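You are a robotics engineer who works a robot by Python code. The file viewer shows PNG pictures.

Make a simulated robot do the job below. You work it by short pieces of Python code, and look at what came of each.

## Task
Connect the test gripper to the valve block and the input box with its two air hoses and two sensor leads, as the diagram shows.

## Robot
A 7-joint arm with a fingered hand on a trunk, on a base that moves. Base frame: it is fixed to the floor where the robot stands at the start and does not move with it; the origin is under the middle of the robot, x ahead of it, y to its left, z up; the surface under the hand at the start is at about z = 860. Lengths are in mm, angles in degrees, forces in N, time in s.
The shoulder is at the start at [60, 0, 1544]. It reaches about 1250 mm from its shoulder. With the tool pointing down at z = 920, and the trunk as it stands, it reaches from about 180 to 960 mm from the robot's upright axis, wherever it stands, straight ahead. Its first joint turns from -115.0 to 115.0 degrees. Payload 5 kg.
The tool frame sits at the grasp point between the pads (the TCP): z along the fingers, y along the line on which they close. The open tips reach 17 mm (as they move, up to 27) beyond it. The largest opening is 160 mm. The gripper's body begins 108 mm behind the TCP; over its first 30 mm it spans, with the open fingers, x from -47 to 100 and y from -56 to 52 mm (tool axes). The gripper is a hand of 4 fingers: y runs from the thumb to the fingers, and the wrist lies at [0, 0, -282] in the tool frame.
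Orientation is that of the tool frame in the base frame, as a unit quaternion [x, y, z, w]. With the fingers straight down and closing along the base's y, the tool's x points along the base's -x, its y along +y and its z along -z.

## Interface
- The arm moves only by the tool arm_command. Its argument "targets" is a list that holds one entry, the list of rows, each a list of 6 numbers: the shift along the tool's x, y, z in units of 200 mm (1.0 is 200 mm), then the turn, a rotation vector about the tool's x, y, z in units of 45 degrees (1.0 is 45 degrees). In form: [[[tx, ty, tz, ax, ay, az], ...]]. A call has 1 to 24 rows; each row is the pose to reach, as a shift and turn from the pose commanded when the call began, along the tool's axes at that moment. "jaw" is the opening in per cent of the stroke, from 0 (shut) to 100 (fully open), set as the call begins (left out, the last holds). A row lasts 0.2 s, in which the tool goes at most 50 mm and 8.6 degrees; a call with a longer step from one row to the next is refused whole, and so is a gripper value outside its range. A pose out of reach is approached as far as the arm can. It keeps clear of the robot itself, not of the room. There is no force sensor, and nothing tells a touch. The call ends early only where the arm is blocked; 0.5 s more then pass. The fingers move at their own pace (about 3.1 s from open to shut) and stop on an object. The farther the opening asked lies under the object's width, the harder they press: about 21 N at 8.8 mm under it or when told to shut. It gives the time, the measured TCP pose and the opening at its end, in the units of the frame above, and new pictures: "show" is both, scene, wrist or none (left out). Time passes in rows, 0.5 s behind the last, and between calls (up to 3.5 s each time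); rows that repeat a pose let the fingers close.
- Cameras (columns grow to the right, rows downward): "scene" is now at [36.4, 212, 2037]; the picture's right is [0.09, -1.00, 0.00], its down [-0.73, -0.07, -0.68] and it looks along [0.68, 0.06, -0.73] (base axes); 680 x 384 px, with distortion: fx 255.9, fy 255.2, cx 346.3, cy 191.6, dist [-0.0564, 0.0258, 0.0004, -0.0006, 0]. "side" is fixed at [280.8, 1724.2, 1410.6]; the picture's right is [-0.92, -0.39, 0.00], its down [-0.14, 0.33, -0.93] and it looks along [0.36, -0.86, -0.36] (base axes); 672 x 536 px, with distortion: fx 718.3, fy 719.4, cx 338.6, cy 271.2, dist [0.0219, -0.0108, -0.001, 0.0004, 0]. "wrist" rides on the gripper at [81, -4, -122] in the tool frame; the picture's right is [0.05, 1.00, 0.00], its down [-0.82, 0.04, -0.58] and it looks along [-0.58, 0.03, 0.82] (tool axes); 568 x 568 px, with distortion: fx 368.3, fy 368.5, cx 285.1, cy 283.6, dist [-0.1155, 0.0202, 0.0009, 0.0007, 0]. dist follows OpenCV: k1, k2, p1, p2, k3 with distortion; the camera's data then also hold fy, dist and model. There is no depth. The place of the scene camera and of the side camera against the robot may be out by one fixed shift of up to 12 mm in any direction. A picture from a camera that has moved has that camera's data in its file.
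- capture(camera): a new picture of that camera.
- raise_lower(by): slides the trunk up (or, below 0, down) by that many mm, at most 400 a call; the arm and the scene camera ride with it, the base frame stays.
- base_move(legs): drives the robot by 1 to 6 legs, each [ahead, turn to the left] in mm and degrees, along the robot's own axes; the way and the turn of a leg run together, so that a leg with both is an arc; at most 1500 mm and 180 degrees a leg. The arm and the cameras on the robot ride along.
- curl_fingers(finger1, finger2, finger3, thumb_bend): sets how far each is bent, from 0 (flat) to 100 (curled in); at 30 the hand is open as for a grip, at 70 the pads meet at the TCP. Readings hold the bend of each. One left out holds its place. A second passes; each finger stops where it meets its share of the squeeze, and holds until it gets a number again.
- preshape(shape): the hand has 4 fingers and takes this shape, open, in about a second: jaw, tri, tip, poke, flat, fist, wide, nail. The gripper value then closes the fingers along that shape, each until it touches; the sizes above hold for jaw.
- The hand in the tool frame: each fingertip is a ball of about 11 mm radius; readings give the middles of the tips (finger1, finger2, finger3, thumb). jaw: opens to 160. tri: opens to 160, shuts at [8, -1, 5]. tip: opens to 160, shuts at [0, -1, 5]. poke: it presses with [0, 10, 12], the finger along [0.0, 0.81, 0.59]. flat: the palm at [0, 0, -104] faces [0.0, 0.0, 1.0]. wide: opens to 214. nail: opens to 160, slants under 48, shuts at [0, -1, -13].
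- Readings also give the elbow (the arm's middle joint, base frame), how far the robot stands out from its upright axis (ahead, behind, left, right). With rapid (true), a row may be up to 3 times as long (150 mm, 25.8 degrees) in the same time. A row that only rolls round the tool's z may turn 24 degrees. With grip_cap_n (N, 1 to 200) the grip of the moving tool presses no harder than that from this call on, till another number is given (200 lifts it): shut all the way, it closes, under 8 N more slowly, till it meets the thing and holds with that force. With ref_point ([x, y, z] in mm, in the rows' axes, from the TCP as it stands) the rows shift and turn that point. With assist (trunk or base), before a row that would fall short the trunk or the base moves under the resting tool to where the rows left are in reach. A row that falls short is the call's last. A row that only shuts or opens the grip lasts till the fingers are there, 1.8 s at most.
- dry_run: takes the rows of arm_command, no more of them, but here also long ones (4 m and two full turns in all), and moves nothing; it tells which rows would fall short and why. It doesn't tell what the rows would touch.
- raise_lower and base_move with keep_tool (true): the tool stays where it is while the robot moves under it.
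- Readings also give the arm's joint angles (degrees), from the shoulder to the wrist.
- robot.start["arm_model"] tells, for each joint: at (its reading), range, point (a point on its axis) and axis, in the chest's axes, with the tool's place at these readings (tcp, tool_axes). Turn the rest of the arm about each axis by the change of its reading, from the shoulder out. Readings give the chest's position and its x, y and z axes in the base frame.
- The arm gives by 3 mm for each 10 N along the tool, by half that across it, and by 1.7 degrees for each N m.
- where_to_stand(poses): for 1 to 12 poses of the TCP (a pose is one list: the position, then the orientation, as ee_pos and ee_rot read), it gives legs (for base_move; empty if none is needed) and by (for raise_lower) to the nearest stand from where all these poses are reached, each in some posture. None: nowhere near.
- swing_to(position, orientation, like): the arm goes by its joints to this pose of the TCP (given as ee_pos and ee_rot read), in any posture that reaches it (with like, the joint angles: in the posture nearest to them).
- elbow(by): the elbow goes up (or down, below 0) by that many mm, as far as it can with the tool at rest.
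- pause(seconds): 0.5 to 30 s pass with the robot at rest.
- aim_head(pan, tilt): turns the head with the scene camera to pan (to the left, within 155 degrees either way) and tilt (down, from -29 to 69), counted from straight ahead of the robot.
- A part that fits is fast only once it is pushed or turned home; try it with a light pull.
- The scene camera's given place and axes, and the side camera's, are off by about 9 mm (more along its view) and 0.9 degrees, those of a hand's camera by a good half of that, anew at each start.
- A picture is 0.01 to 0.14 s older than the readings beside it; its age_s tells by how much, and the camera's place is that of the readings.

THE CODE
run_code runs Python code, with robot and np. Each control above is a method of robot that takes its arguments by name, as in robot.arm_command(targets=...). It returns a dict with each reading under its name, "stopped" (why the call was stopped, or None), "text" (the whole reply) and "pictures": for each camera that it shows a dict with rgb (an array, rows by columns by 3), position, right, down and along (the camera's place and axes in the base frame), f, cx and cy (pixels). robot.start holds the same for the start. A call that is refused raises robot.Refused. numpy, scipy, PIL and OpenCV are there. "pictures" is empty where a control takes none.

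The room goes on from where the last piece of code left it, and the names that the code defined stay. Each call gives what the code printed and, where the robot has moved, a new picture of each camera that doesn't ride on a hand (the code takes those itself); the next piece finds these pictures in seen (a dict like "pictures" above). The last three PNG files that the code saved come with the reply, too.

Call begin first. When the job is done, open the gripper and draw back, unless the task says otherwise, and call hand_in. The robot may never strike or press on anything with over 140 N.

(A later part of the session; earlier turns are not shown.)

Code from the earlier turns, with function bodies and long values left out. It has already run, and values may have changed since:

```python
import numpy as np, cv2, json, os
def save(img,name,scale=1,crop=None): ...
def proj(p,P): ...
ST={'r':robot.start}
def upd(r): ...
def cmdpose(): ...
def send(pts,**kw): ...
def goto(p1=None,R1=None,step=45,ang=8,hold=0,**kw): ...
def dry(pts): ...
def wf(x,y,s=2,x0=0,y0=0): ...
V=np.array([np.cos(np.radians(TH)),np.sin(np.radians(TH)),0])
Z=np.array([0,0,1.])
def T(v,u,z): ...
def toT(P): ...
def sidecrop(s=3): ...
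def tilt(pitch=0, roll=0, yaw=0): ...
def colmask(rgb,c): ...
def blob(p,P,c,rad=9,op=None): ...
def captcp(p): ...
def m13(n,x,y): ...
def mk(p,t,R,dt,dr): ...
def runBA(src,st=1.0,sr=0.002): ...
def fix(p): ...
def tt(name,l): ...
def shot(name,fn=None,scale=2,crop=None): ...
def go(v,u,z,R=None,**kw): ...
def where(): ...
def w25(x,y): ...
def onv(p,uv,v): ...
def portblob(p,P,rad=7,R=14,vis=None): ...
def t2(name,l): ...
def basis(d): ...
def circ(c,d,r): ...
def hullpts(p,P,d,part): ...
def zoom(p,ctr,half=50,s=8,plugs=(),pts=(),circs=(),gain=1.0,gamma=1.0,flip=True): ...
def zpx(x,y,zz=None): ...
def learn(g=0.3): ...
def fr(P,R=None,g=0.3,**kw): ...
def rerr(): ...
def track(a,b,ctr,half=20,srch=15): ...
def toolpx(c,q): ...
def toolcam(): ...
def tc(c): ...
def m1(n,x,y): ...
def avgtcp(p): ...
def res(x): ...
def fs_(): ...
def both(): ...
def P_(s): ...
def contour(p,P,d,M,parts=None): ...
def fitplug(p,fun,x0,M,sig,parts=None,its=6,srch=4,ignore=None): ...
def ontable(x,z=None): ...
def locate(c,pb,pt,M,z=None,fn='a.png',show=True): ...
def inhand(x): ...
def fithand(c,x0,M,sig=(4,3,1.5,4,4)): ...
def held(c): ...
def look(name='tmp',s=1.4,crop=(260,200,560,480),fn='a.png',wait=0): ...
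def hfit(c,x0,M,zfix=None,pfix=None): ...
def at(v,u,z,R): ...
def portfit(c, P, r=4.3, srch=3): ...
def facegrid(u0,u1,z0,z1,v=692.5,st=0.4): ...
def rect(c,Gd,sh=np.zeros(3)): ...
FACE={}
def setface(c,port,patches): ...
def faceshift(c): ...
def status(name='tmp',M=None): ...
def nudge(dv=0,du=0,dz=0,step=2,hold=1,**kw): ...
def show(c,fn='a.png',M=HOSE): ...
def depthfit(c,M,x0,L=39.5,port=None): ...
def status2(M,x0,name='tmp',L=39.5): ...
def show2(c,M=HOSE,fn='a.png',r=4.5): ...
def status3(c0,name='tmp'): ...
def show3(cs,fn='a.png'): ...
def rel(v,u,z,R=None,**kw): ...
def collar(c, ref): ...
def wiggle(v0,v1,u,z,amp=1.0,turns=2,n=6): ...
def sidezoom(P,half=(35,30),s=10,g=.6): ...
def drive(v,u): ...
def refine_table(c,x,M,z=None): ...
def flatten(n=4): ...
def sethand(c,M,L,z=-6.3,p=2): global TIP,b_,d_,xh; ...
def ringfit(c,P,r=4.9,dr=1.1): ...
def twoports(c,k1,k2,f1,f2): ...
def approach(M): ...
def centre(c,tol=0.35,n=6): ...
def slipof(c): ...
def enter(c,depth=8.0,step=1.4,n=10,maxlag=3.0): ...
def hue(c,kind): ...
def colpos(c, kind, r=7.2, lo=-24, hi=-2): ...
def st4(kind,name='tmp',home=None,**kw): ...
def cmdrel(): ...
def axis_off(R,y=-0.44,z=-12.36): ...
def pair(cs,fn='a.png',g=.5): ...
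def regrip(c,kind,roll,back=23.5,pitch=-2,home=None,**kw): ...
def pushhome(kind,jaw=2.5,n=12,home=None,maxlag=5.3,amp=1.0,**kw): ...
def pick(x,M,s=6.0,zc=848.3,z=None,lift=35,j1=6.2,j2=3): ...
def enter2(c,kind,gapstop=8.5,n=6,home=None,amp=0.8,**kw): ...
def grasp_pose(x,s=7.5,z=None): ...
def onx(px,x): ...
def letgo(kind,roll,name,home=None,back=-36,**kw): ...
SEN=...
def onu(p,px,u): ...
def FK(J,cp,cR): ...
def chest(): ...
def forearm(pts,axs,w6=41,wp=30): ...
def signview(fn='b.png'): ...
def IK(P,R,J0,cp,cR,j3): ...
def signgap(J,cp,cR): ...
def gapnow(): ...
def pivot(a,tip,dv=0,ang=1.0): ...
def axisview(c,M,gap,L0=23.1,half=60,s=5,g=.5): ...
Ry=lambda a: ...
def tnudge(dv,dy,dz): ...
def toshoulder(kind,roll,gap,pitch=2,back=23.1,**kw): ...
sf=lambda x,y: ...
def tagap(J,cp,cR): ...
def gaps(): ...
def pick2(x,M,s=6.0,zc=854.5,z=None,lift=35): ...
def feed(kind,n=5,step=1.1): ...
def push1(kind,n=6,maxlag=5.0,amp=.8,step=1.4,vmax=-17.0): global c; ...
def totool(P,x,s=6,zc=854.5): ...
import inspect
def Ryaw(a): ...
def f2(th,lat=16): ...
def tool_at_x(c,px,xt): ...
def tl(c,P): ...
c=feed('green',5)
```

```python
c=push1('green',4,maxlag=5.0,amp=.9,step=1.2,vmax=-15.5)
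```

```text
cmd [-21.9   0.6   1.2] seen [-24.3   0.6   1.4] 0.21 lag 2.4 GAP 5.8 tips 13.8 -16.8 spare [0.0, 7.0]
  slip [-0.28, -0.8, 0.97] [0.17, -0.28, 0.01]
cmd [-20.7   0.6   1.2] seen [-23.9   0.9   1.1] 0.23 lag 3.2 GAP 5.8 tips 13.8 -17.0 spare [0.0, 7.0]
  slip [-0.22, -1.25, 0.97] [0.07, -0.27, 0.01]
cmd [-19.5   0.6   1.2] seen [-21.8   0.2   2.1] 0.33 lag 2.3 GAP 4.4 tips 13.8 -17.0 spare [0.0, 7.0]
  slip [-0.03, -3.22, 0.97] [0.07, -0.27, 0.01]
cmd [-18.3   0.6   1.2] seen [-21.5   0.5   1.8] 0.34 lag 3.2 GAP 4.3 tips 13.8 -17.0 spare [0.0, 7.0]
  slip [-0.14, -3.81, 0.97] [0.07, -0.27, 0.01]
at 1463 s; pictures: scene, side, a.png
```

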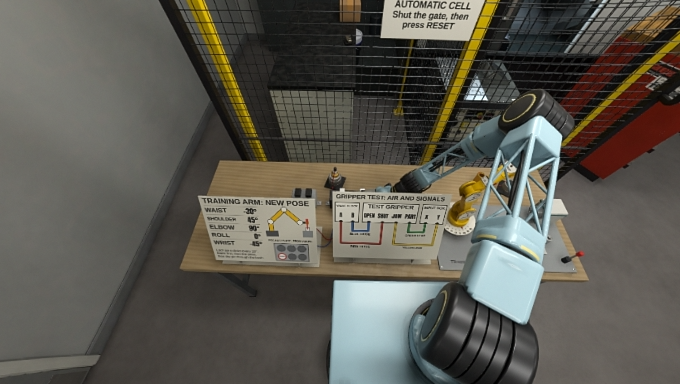

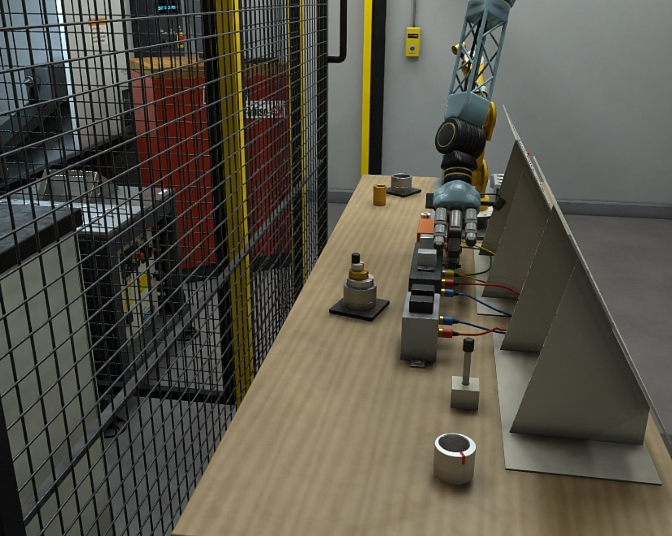

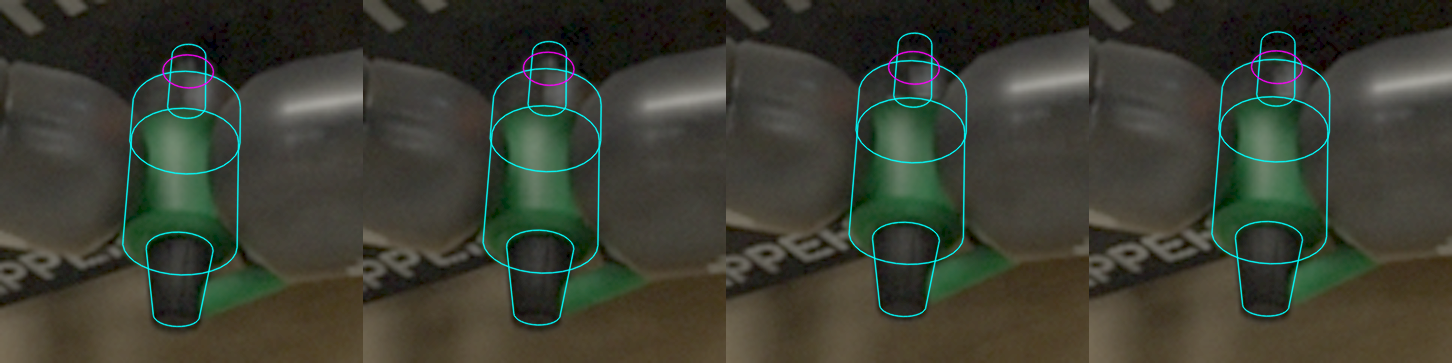

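```python
c=push1('green',3,maxlag=5.6,amp=.9,step=1.2,vmax=-14.5)
pair([c],'b.png')
```

```text
cmd [-17.1   0.6   1.2] seen [-21.1   0.8   1.6] 0.35 lag 3.9 GAP 4.6 tips 13.8 -17.0 spare [0.0, 7.0]
  slip [-0.66, -4.93, 0.97] [0.08, -0.16, 0.05]
at 1465 s; pictures: scene, side, a.png, b.png
```

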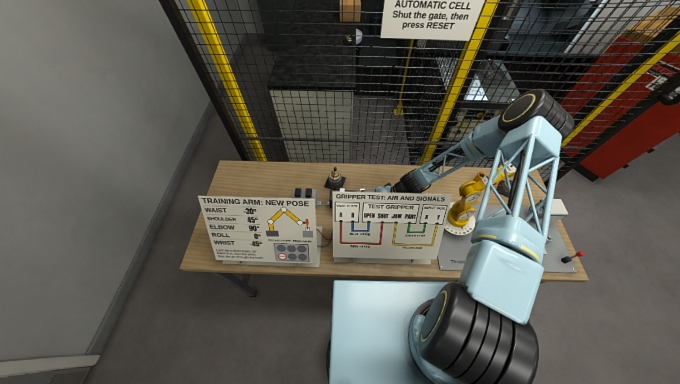

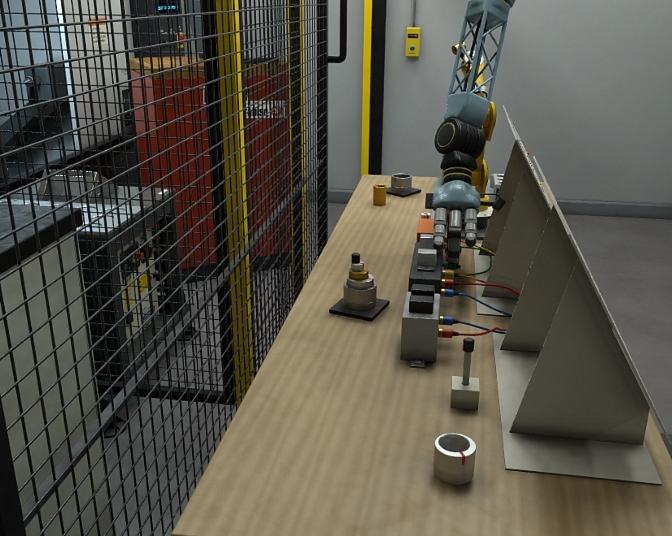

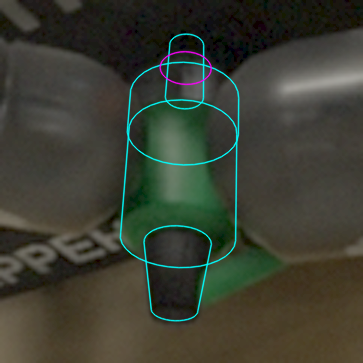

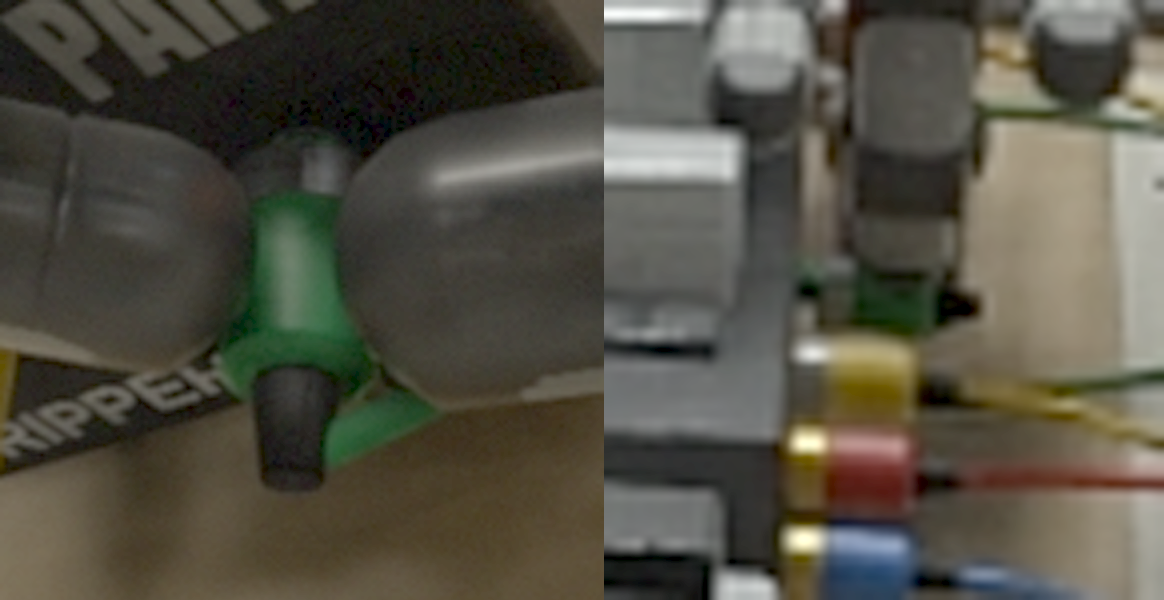

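```python
print(cmdrel())
rel(-19.8,0.6,1.3)
c=st4('green',lo=-12)
goto(jaw=11,hold=6)
c=st4('green',lo=-12); fs_()
pair([c],'b.png')
```

```text
[-17.1   0.6   1.2]
cmd [-19.8   0.6   1.3] seen [-21.1   0.8   1.5] 0.37 lag 1.3 GAP 4.5 tips 13.8 -17.0 spare [0.0, 7.0]
cmd [-19.8   0.6   1.3] seen [-19.8   0.5   1.5] 0.36 lag 0.0 GAP 4.5 tips 20.3 -23.0 spare [1.0, 1.0]
nail 17.9 [1.0, 71.0, 1.0, 57.0] [[29.4, 125.6, -14.6], [0.0, 20.3, -11.4], [-29.9, 124.0, -15.5], [-0.1, -23.0, -13.2]]
at 1468 s; pictures: scene, side, b.png
```

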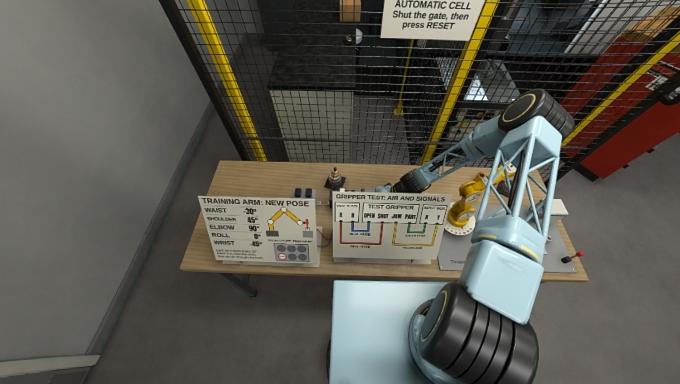

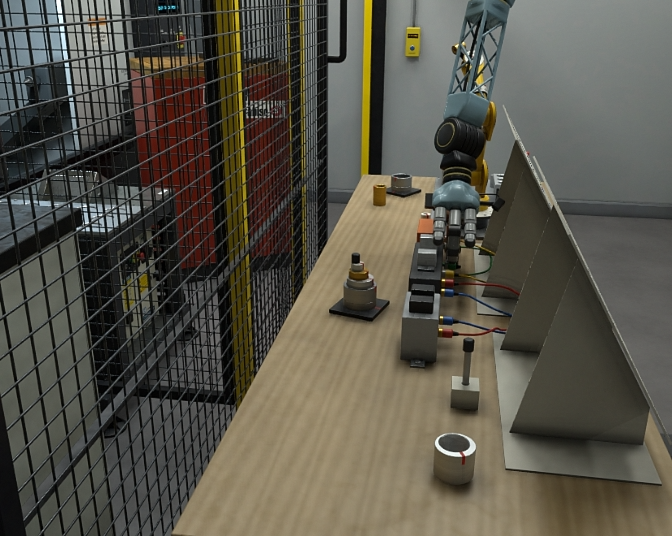

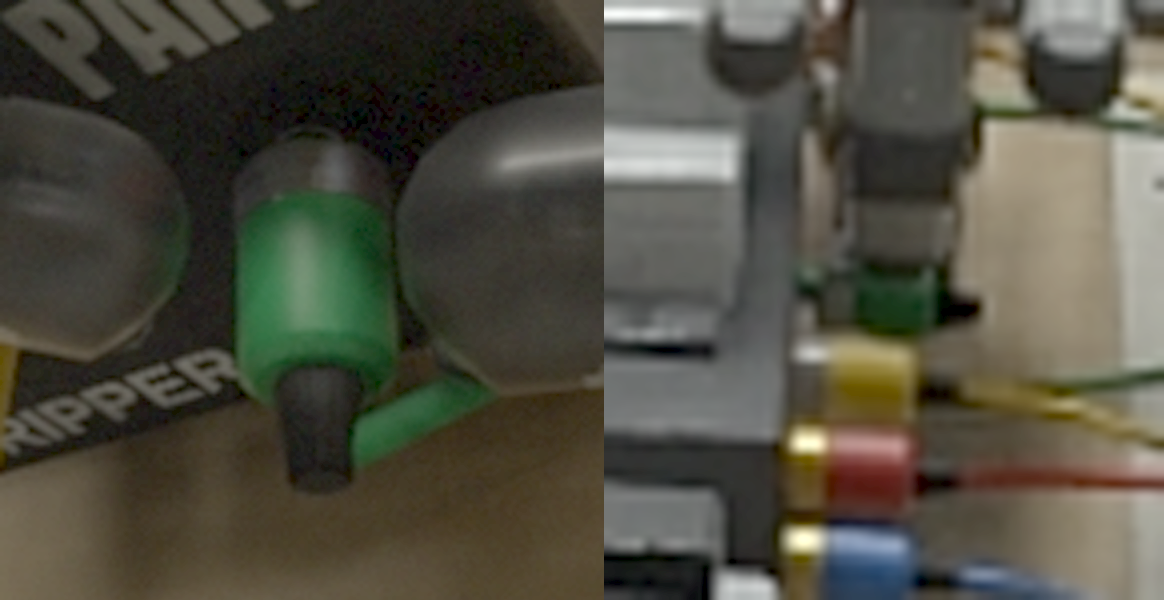

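```python
import dis,io
def dd(f):
    s=io.StringIO(); 
    out=[]
    for i in dis.get_instructions(f):
        if i.opname in('CACHE','PRECALL','PUSH_NULL','RESUME'): continue
        out.append(str(i.argrepr) if i.argrepr else i.opname.lower()[:8]) if not i.opname.startswith('STORE') else out.append('=>'+str(i.argrepr)+';')
    print(f.__name__,':',' '.join(out).replace('NULL + ','').replace('NULL|self + ',''))
for f in (toshoulder,axis_off,pushhome,letgo,wiggle): dd(f); print()
```

```text
toshoulder : cmdrel + NULL call unpack_s =>v, u; =>z; tilt + NULL 0 roll call Ry + NULL pitch call @ =>R2; axis_off + NULL R2 call unpack_s =>u2, z2; back, gap + 10.5 + unary_ne =>vb; goto + NULL FACE 'port' binary_s T + NULL vb, u z call + R2 3 1 ('step', 'ang') call_kw pop_top gapnow + NULL call pop_top rel + NULL vb, u2 z2, R2 2 1 1 ('step', 'ang', 'hold') call_kw pop_top st4 + NULL kind build_tu build_ma kw dict_mer call_fun =>c; cmdrel + NULL call unpack_s =>v, u; =>z; rel + NULL v, u u2, c 'seen' binary_s 1 binary_s - 0.8 * + z, z2 c 'seen' binary_s 2 binary_s - 0.8 * + 1 ('hold',) call_kw pop_top st4 + NULL kind build_tu build_ma kw dict_mer call_fun =>c; gapnow + NULL call pop_top c return_v

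axis_off : toT + NULL R unary_ne np array + NULL|self 0 y, z build_li call @ call =>o, o; 1 binary_s o 2 binary_s build_tu return_v

pushhome : goto + NULL jaw 8 ('jaw', 'hold') call_kw pop_top st4 + NULL kind build_tu 'home' home build_ma kw dict_mer call_fun =>c, c; =>ca; cmdrel + NULL call unpack_s =>v, u; =>z; build_li =>hist; rel + NULL v 4 + u, z 2 ('step',) call_kw pop_top v 4 += =>v; st4 + NULL kind build_tu 'home' home build_ma kw dict_mer call_fun =>c; range + NULL n call get_iter to L4 =>i; min + NULL v 2.2 + c 'seen' binary_s 0 binary_s maxlag + 0.3 + call =>tgt; wiggle + NULL v, tgt u, z amp ('amp',) call_kw pop_top tgt =>v; st4 + NULL kind build_tu 'home' home build_ma kw dict_mer call_fun =>c, hist; append + NULL|self c 'gap' binary_s c 'lag' binary_s build_tu call pop_top len + NULL hist call 1 bool(>) to L2 hist -1 binary_s 1 binary_s maxlag 0.8 - bool(>) to L2 hist -2 binary_s 1 binary_s maxlag 1.6 - bool(>) to L2 hist -2 binary_s 0 binary_s hist -1 binary_s 0 binary_s - 0.3 bool(<) to L2 pop_top to L5 c 'gap' binary_s -1.5 bool(<) to L3 ST 'r' binary_s 'fingertips' binary_s 1 binary_s 1 binary_s ST 'r' binary_s 'fingertips' binary_s 3 binary_s 1 binary_s - 32.5 bool(>) to L3 to L1 pop_top to L5 end_for pop_top pair + NULL ca, c build_li call pop_top c return_v

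letgo : st4 + NULL kind build_tu 'home' home build_ma kw dict_mer call_fun =>c; cmdrel + NULL call unpack_s =>v, u; =>z; rel + NULL v max + NULL c 'lag' binary_s 0 call 0.85 * - u, z 3 ('step',) call_kw pop_top goto + NULL 14 7 ('jaw', 'hold') call_kw pop_top rel + NULL back, u z tilt + NULL 0 roll call 3 1 ('step', 'ang') call_kw pop_top st4 + NULL kind, name build_tu 'home' home build_ma kw dict_mer call_fun =>c; rel + NULL back, u z 55 + 8 ('step',) call_kw pop_top c return_v

wiggle : build_li =>pts; cmdpose + NULL call 1 binary_s =>R, turns; n * =>N; range + NULL N call get_iter to L4 =>i; 2 np pi * i * n / =>a, amp; i, N n 2 // - bool(<) to L2 1 to L3 0.5 * =>k; pts append + NULL|self FACE 'port' binary_s T + NULL v0, v1 v0 - i 1 + * N / + u, k np cos + NULL|self a call * + z 1.3 k * np sin + NULL|self a call * + call + R build_tu call pop_top to L1 end_for pop_top pts FACE 'port' binary_s T + NULL v1, u z call + R build_tu build_li 2 * += =>pts; send + NULL pts call return_v
at 1468 s; pictures: none, as the robot has not moved
```

```python
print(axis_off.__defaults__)
goto(jaw=13.5,hold=4)
c=toshoulder('green',35,4.5,lo=-12)
pair([c],'b.png')
```

```text
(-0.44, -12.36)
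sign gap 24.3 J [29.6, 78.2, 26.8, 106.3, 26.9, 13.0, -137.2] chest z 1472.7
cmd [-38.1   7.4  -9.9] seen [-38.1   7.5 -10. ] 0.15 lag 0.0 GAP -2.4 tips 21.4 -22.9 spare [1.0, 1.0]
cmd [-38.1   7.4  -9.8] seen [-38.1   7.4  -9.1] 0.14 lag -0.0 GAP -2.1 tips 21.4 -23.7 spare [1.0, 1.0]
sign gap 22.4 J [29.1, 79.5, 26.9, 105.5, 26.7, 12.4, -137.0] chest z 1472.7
at 1474 s; pictures: scene, side, b.png
```

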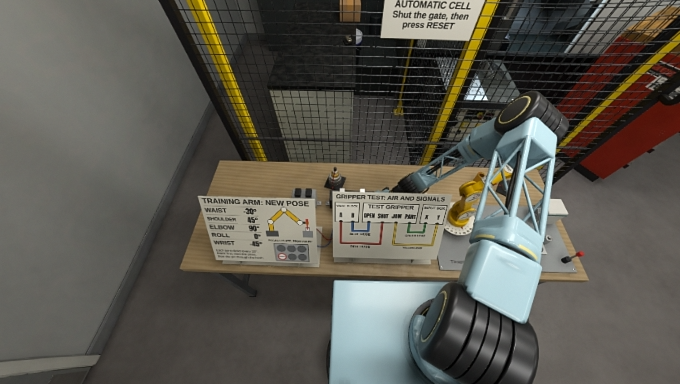

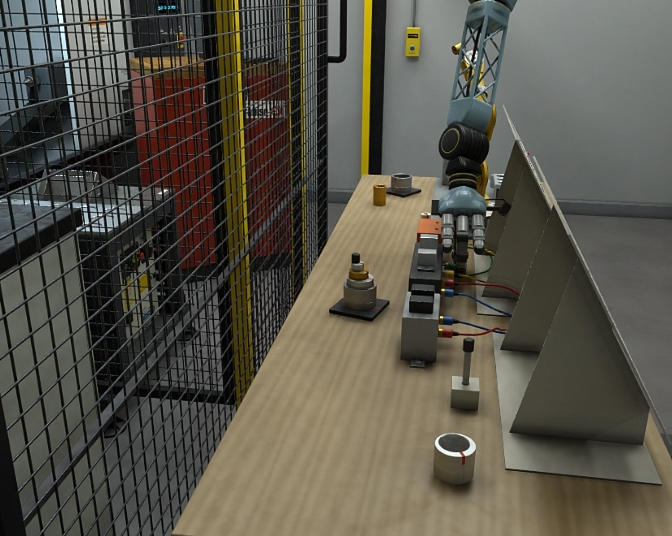

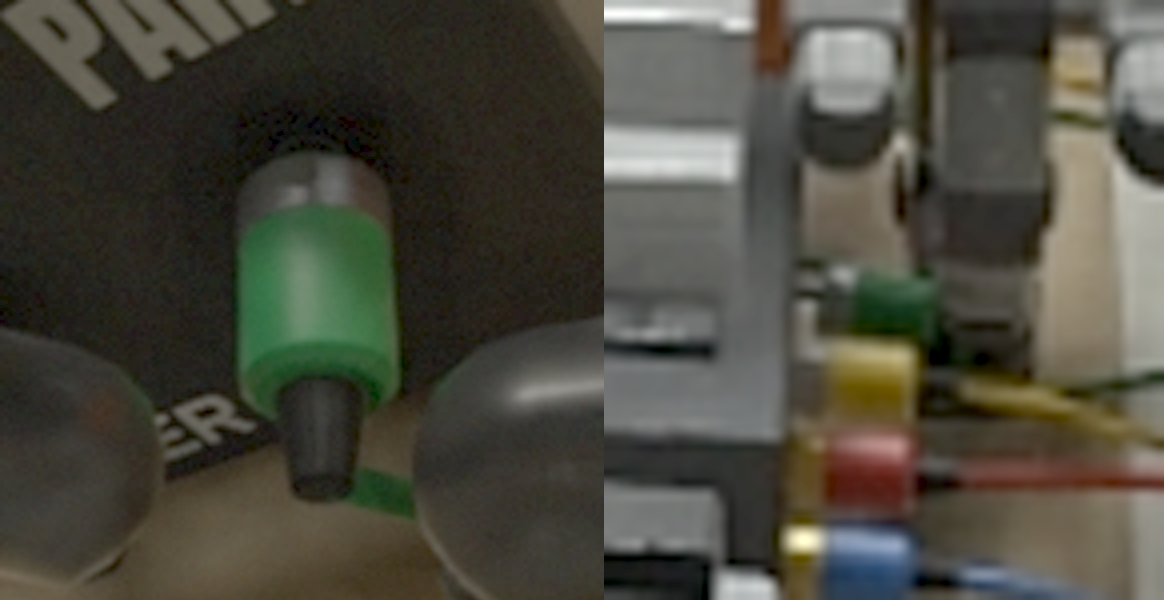

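```python
c=st4('green')
if 3<c['gap']<6.5:
    c=pushhome('green',n=9)
    fs_()
```

```text
cmd [-38.1   7.4  -9.8] seen [-38.1   7.4  -9.1] 0.14 lag -0.0 GAP 6.6 tips 21.4 -23.7 spare [1.0, 1.0]
at 1474 s; pictures: none, as the robot has not moved
```

```python
c=pushhome('green',n=9)
fs_()
```

```text
cmd [-38.1   7.4  -9.8] seen [-38.    7.3  -9.4] 0.14 lag -0.1 GAP 6.2 tips 12.0 -16.2 spare [5.0, 5.0]
cmd [-34.1   7.4  -9.8] seen [-35.7   7.4  -9.3] 0.14 lag 1.6 GAP 6.5 tips 12.0 -16.2 spare [5.0, 3.0]
cmd [-31.9   7.4  -9.8] seen [-34.3   7.3  -9.7] 0.15 lag 2.4 GAP 6.9 tips 12.0 -16.2 spare [5.0, 3.0]
cmd [-29.7   7.4  -9.8] seen [-33.4   7.5  -9.8] 0.15 lag 3.7 GAP 6.9 tips 12.4 -16.5 spare [5.0, 3.0]
cmd [-27.8   7.4  -9.8] seen [-32.3   7.8  -9.4] 0.16 lag 4.5 GAP 6.8 tips 13.0 -16.5 spare [5.0, 3.0]
cmd [-26.7   7.4  -9.8] seen [-30.8   7.6  -9.2] 0.16 lag 4.1 GAP 6.8 tips 14.4 -17.6 spare [5.0, 3.0]
cmd [-25.2   7.4  -9.8] seen [-30.1   7.8  -9.3] 0.18 lag 4.9 GAP 6.8 tips 14.4 -17.6 spare [9.0, 14.0]
nail 5.4 [9.0, 73.0, 14.0, 59.0] [[30.0, 116.7, -7.3], [0.4, 14.4, -9.4], [-30.1, 111.4, -4.2], [0.5, -17.6, -13.4]]
at 1494 s; pictures: scene, side, a.png
```

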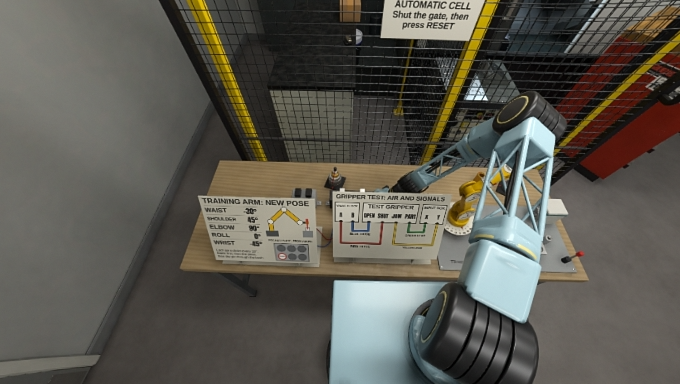

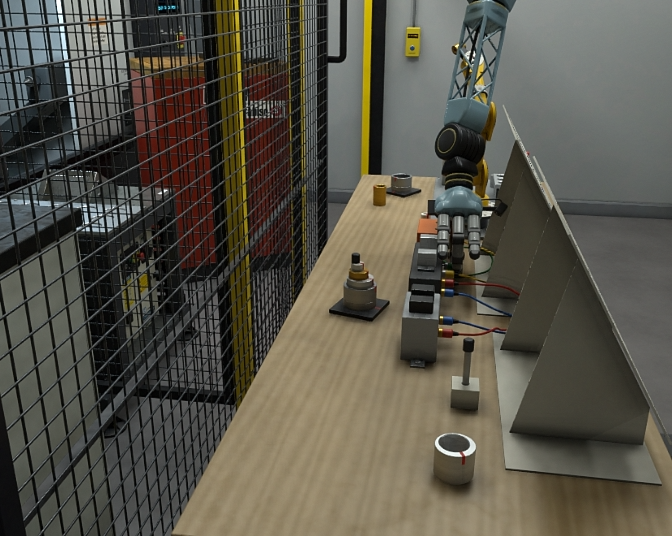

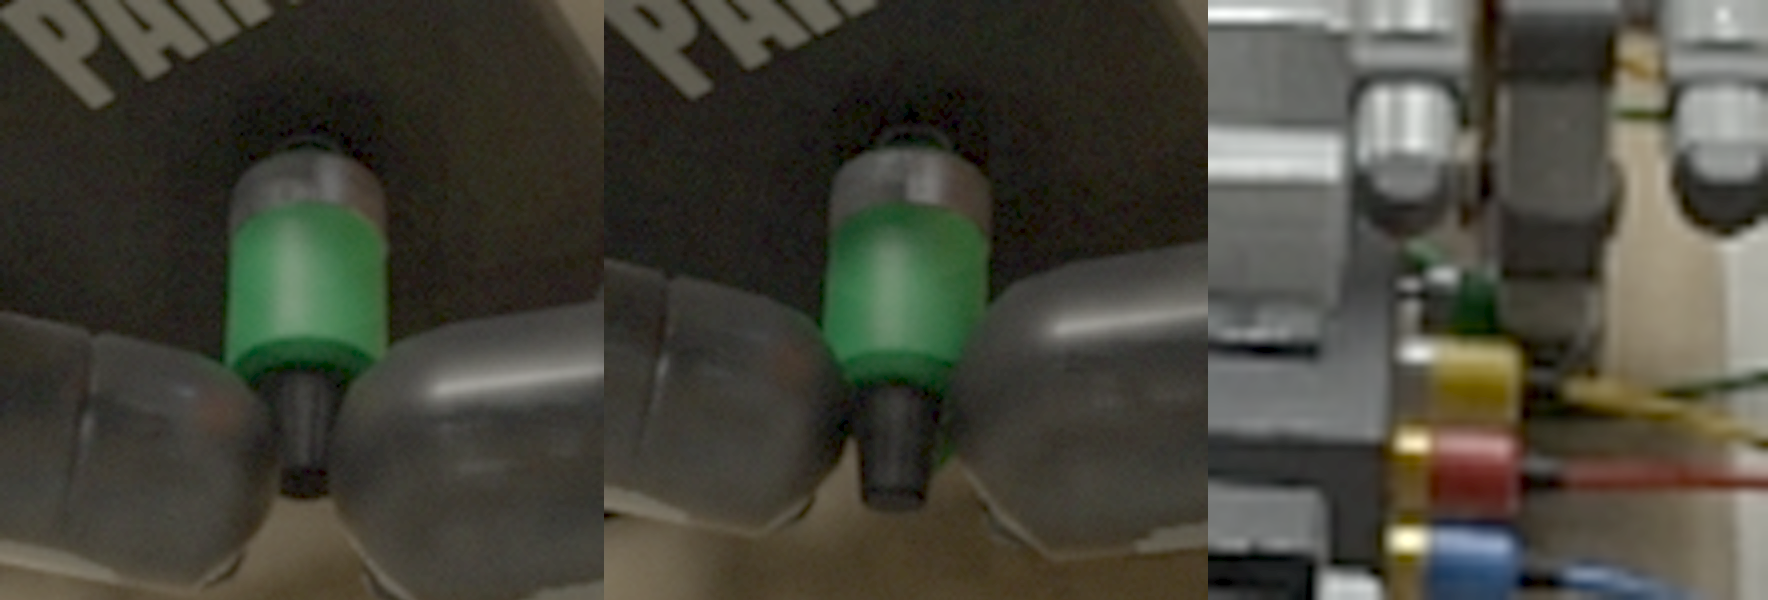

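```python
s0=sidezoom(FACE['port']-V*15,half=(20,16),s=20)
rel(-33,7.4,-9.8,step=2)
goto(jaw=12,hold=6)
rel(-39,7.4,-9.8,step=2)
c=st4('green'); fs_()
s1=sidezoom(FACE['port']-V*15,half=(20,16),s=20)
save(np.hstack([s0,s1]),'a.png')
save(axisview(c,SEN,4.5,half=50,s=9),'b.png')
```

```text
cmd [-39.    7.4  -9.8] seen [-37.7   7.3  -9.7] 0.14 lag -1.3 GAP 5.8 tips 20.7 -22.2 spare [2.0, 1.0]
nail 19.7 [2.0, 71.0, 1.0, 56.0] [[30.4, 125.3, -15.3], [0.0, 20.7, -11.7], [-29.9, 125.0, -14.6], [-0.4, -22.2, -13.9]]
at 1499 s; pictures: scene, side, a.png, b.png
```

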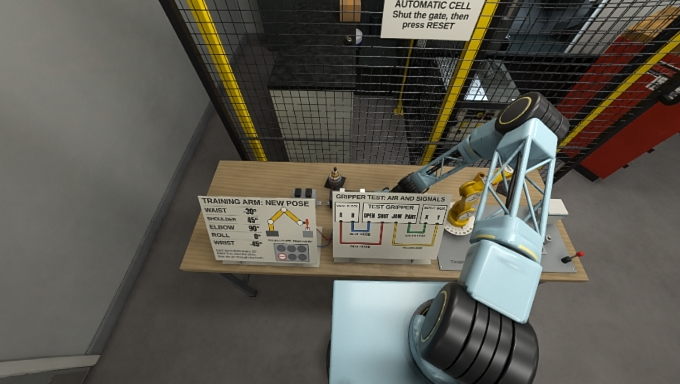

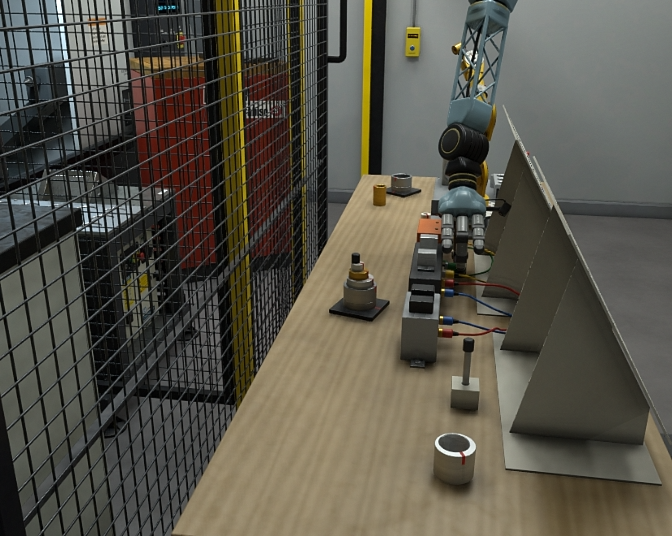

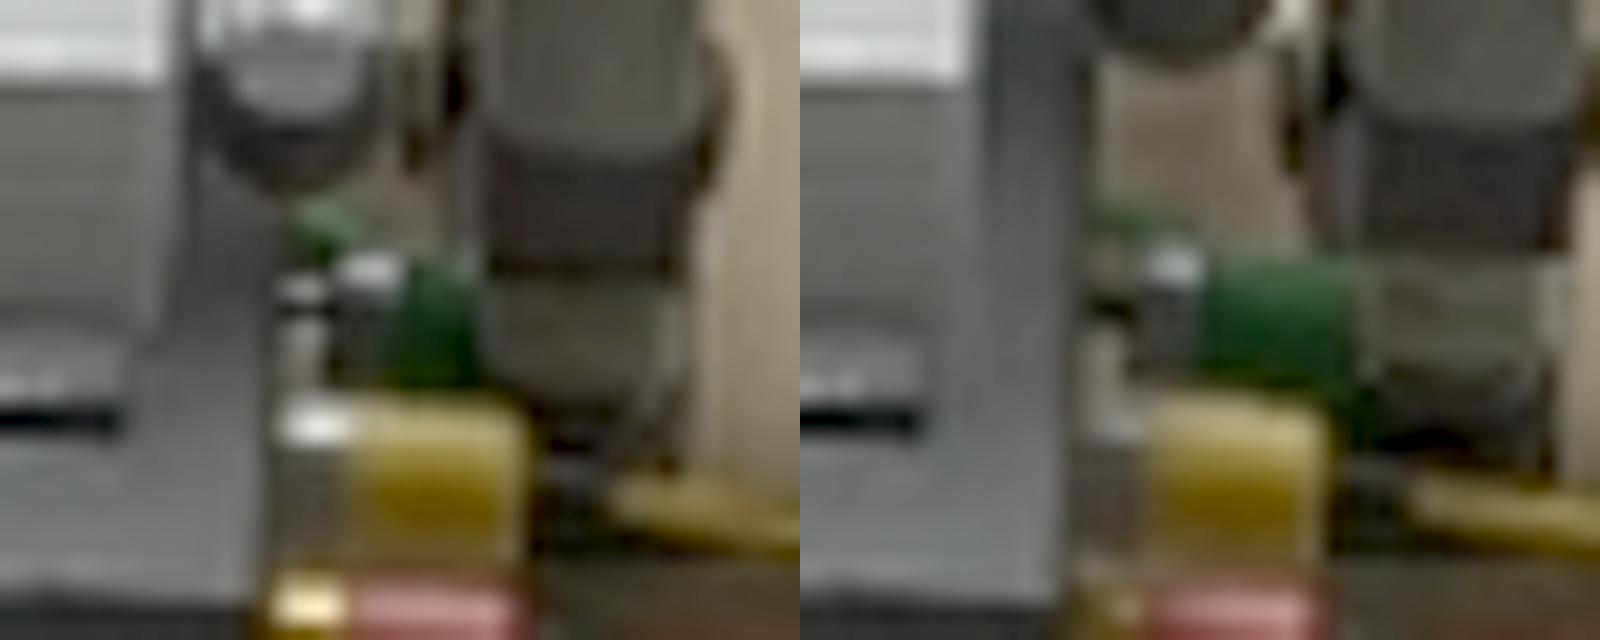

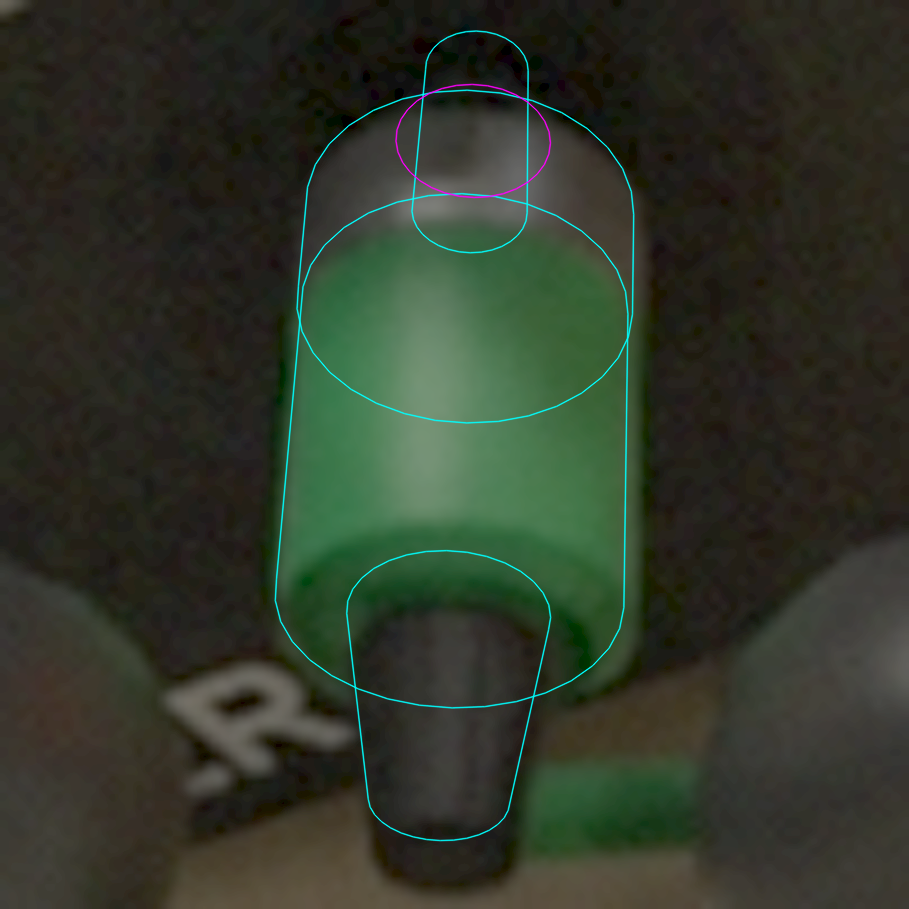

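```python
Rc=cmdpose()[1]
tz=toT(Rc[:,2]); ty=toT(Rc[:,1]); print(tz,ty)
def relt(v,dy,dz,**kw):
    rel(v,7.3+dy*ty[1]+dz*tz[1],-9.8+dy*ty[2]+dz*tz[2],**kw)
def seen_t(c):
    s=np.array(c['seen'][1:])-np.array([7.3,-9.8]); return np.round([s@ty[1:],s@tz[1:]],2)
relt(-37.5,-0.3,2.8,step=2,hold=1)
c=st4('green'); print(seen_t(c))
goto(jaw=2.5,hold=8)
c=st4('green'); print(seen_t(c))
v0=axisview(c,SEN,4.3,half=50,s=6)
relt(-36,0,-0.5,step=1,hold=1)
c=st4('green'); print(seen_t(c))
v1=axisview(c,SEN,4.3,half=50,s=6)
save(np.hstack([v0,v1]),'b.png')
```

```text
[-0.   0.6 -0.8] [0.  0.8 0.6]
cmd [-37.5   8.7 -12.3] seen [-37.2   8.9 -11.5] 0.16 lag -0.3 GAP 5.8 tips 20.7 -22.2 spare [2.0, 1.0]
[0.3 2.3]
cmd [-37.5   8.7 -12.3] seen [-37.4   8.8 -11.8] 0.15 lag -0.1 GAP 5.5 tips 10.8 -15.7 spare [5.0, 4.0]
[0.1 2.5]
cmd [-36.    7.   -9.4] seen [-36.4   7.3  -9.8] 0.14 lag 0.4 GAP 4.6 tips 12.3 -15.7 spare [6.0, 3.0]
[0.1 0. ]
at 1503 s; pictures: scene, side, b.png
```

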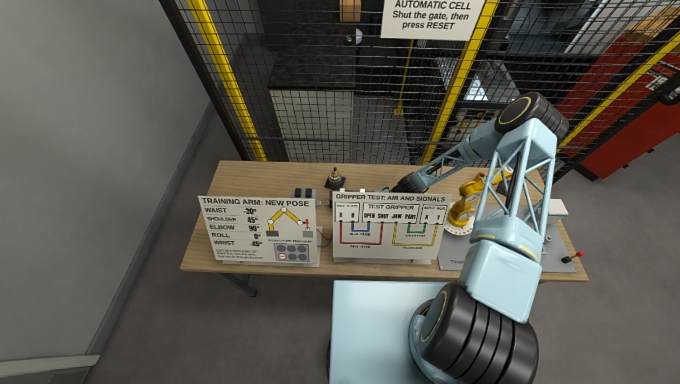

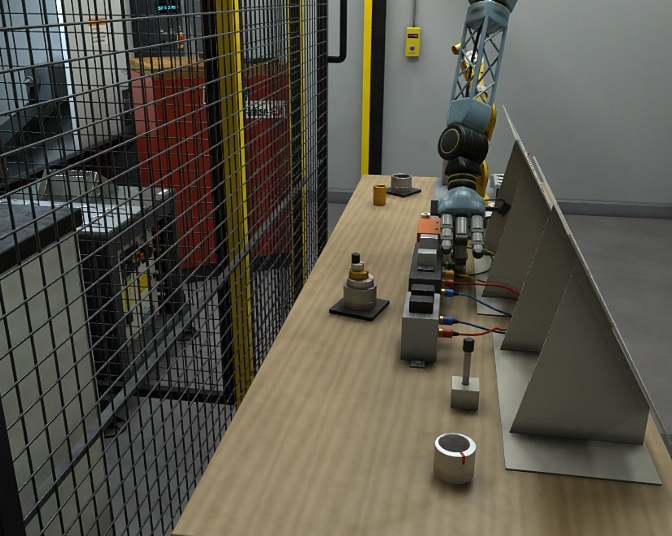

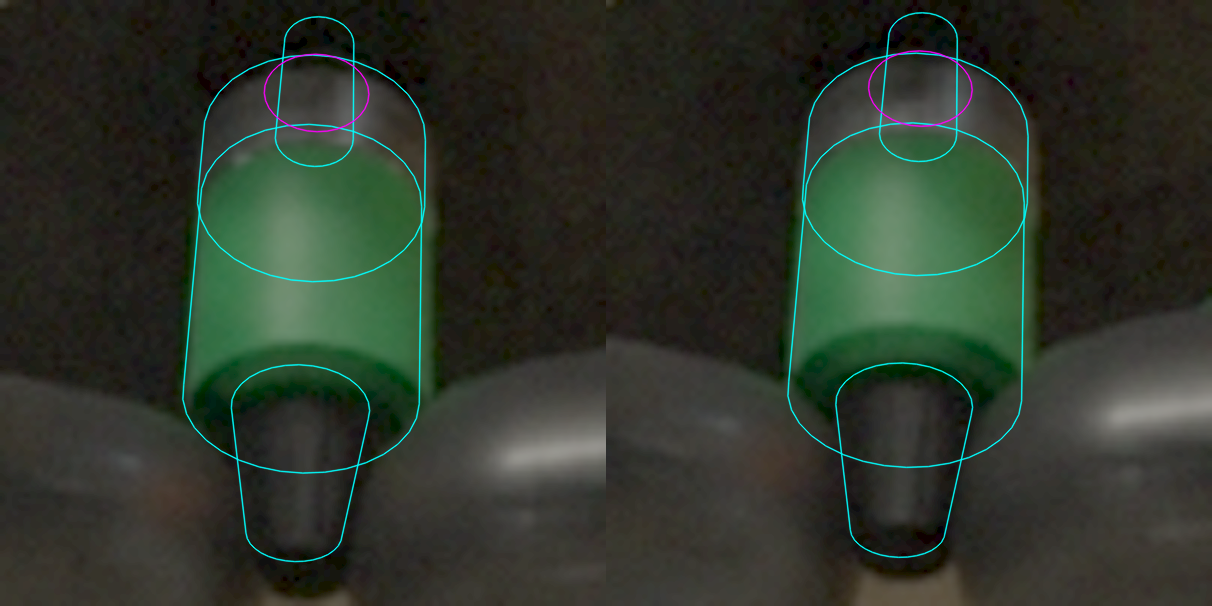

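```python
relt(-35.5,0.2,-1.1,step=1,hold=1)
c=st4('green'); print(seen_t(c))
goto(cmdpose()[0]+Z*.05,jaw=0,hold=3); fs_(); upd(robot.curl_fingers(finger1=0,finger3=0)); fs_()
c=st4('green'); print(seen_t(c)); ca=c
v,u,z=cmdrel()
for i in range(4):
    tgt=min(v+2.0,c['seen'][0]+5.6)
    wiggle(v,tgt,u,z,amp=0.9); v=tgt
    c=st4('green'); print('   ',seen_t(c))
    f=ST['r']['fingertips']
    if f[1][1]-f[3][1]>32.5 or c['gap']<0.3: break
pair([ca,c],'b.png')
```

```text
cmd [-35.5   6.8  -8.8] seen [-36.2   7.   -9.6] 0.14 lag 0.7 GAP 4.5 tips 12.3 -15.7 spare [6.0, 3.0]
[-0.1 -0.3]
nail 1.7 [23.0, 75.0, 22.0, 86.0] [[29.8, 100.3, 1.7], [0.5, 10.2, -12.8], [-30.3, 101.3, 2.5], [-0.4, -14.5, -14.7]]
fingers 123.1 [5.0, 75.0, 3.0, 87.0] [[29.7, 121.3, -12.2], [0.5, 10.2, -12.8], [-29.5, 122.3, -13.0], [-0.4, -14.5, -14.7]]
cmd [-35.5   6.8  -8.7] seen [-36.3   7.   -9. ] 0.14 lag 0.8 GAP 2.6 tips 10.2 -14.5 spare [5.0, 3.0]
[ 0.2 -0.8]
cmd [-33.5   6.8  -8.7] seen [-36.2   6.9  -9. ] 0.13 lag 2.7 GAP 2.7 tips 9.1 -14.5 spare [5.0, 2.0]
    [ 0.1 -0.9]
cmd [-31.5   6.8  -8.7] seen [-35.4   7.5  -9.4] 0.14 lag 3.9 GAP 2.4 tips 9.1 -14.5 spare [5.0, 2.0]
    [ 0.4 -0.2]
cmd [-29.8   6.8  -8.7] seen [-33.8   7.8  -8.8] 0.15 lag 4.0 GAP 0.8 tips 9.1 -14.5 spare [5.0, 2.0]
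    [ 1.  -0.6]
cmd [-28.2   6.8  -8.7] seen [-32.    7.   -9.2] 0.14 lag 3.8 GAP -0.9 tips 9.1 -14.5 spare [5.0, 2.0]
    [ 0.1 -0.6]
at 1518 s; pictures: scene, side, b.png
```

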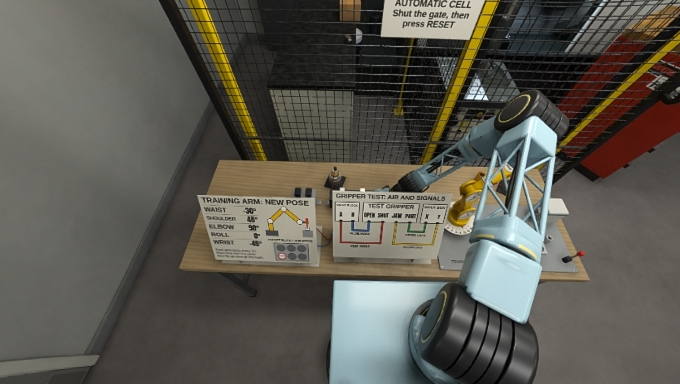

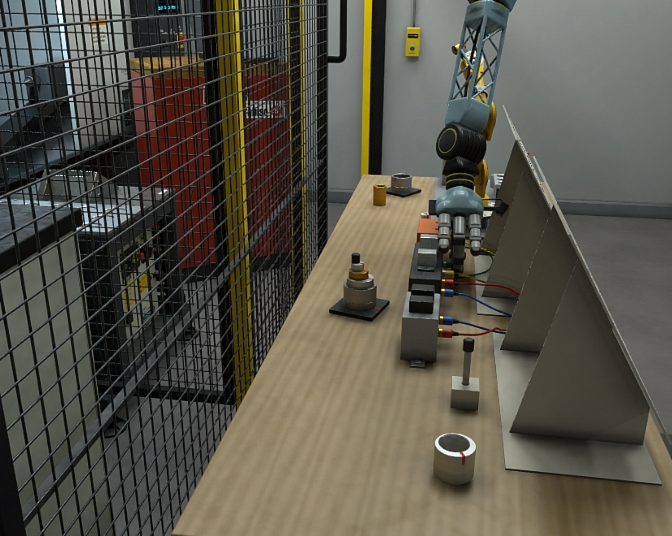

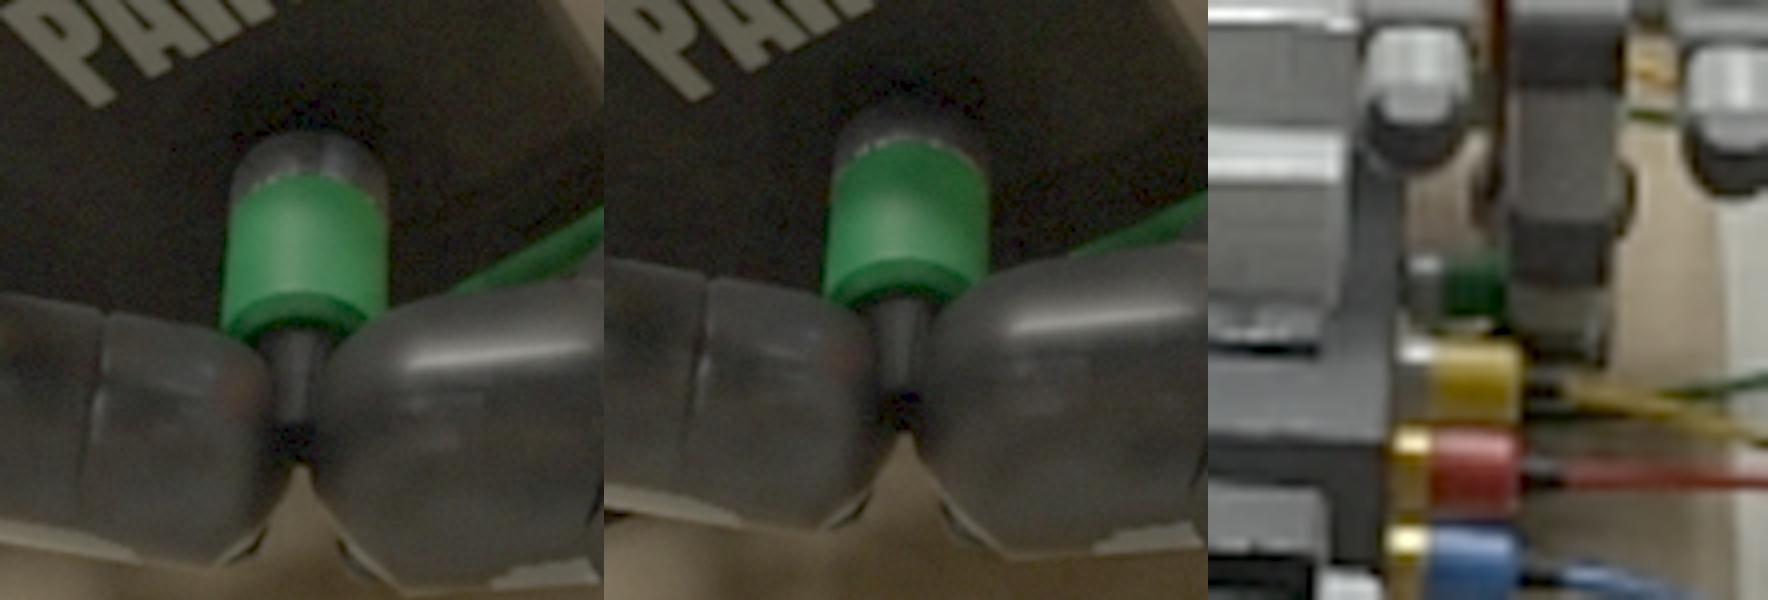

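```python
u2=u+0.8*tz[1]; z2=z+0.8*tz[2]
for i in range(2):
    tgt=min(v+1.6,c['seen'][0]+5.4)
    wiggle(v,tgt,u2,z2,amp=0.8); v=tgt
    c=st4('green'); print('   ',seen_t(c))
pair([c],'b.png')
```

```text
cmd [-26.6   7.3  -9.4] seen [-31.4   8.1 -10.1] 0.16 lag 4.8 GAP -0.6 tips 9.1 -14.5 spare [5.0, 2.0]
    [0.5 0.7]
cmd [-26.    7.3  -9.4] seen [-31.3   7.9 -10.4] 0.16 lag 5.3 GAP -0.5 tips 9.1 -14.5 spare [5.0, 2.0]
    [0.1 0.8]
at 1524 s; pictures: scene, side, b.png
```

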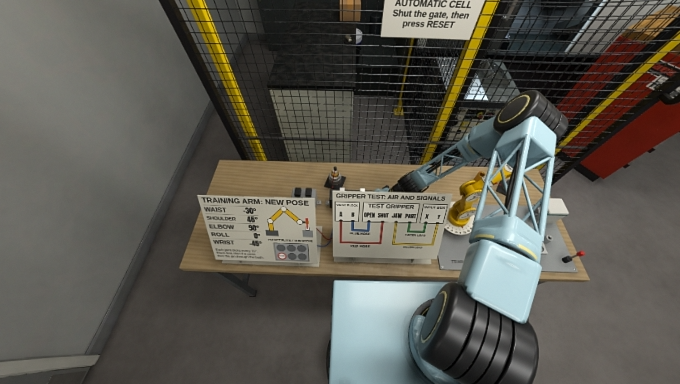

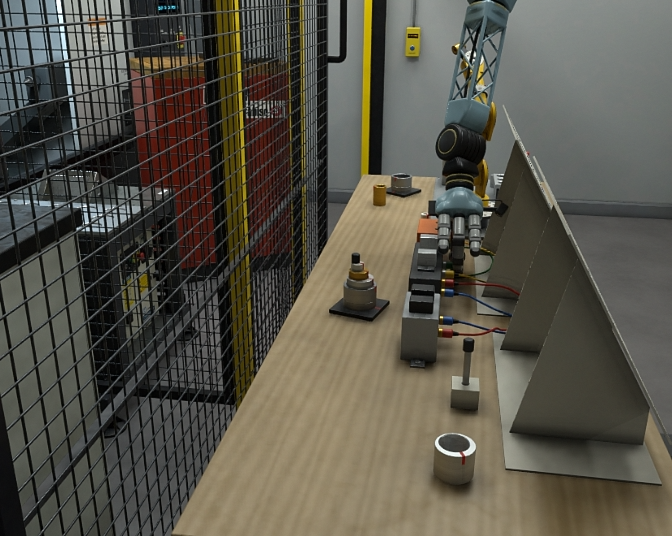

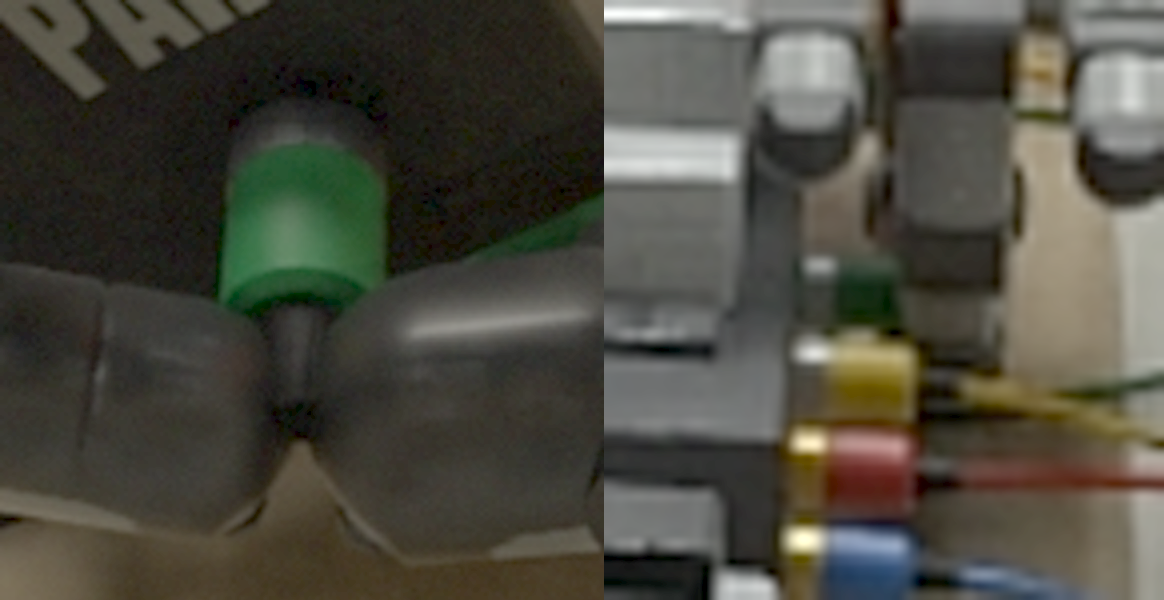

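```python
rel(-31.0,u2,z2,step=2)
goto(jaw=14,hold=7)
rel(-37,u2,z2,step=2)
c=st4('green','PART'); fs_()
pair([c],'b.png')
save(axisview(c,SEN,0,half=60,s=7),'a.png')
```

```text
cmd [-37.    7.3  -9.4] seen [-37.4   6.5  -9.2] 0.14 lag 0.4 GAP -0.5 tips 22.1 -23.7 spare [2.0, 1.0]
nail 24.4 [2.0, 70.0, 1.0, 55.0] [[30.4, 124.2, -15.3], [0.7, 22.1, -12.1], [-30.2, 125.1, -15.3], [-0.2, -23.7, -13.7]]
at 1528 s; pictures: scene, side, b.png, a.png
```

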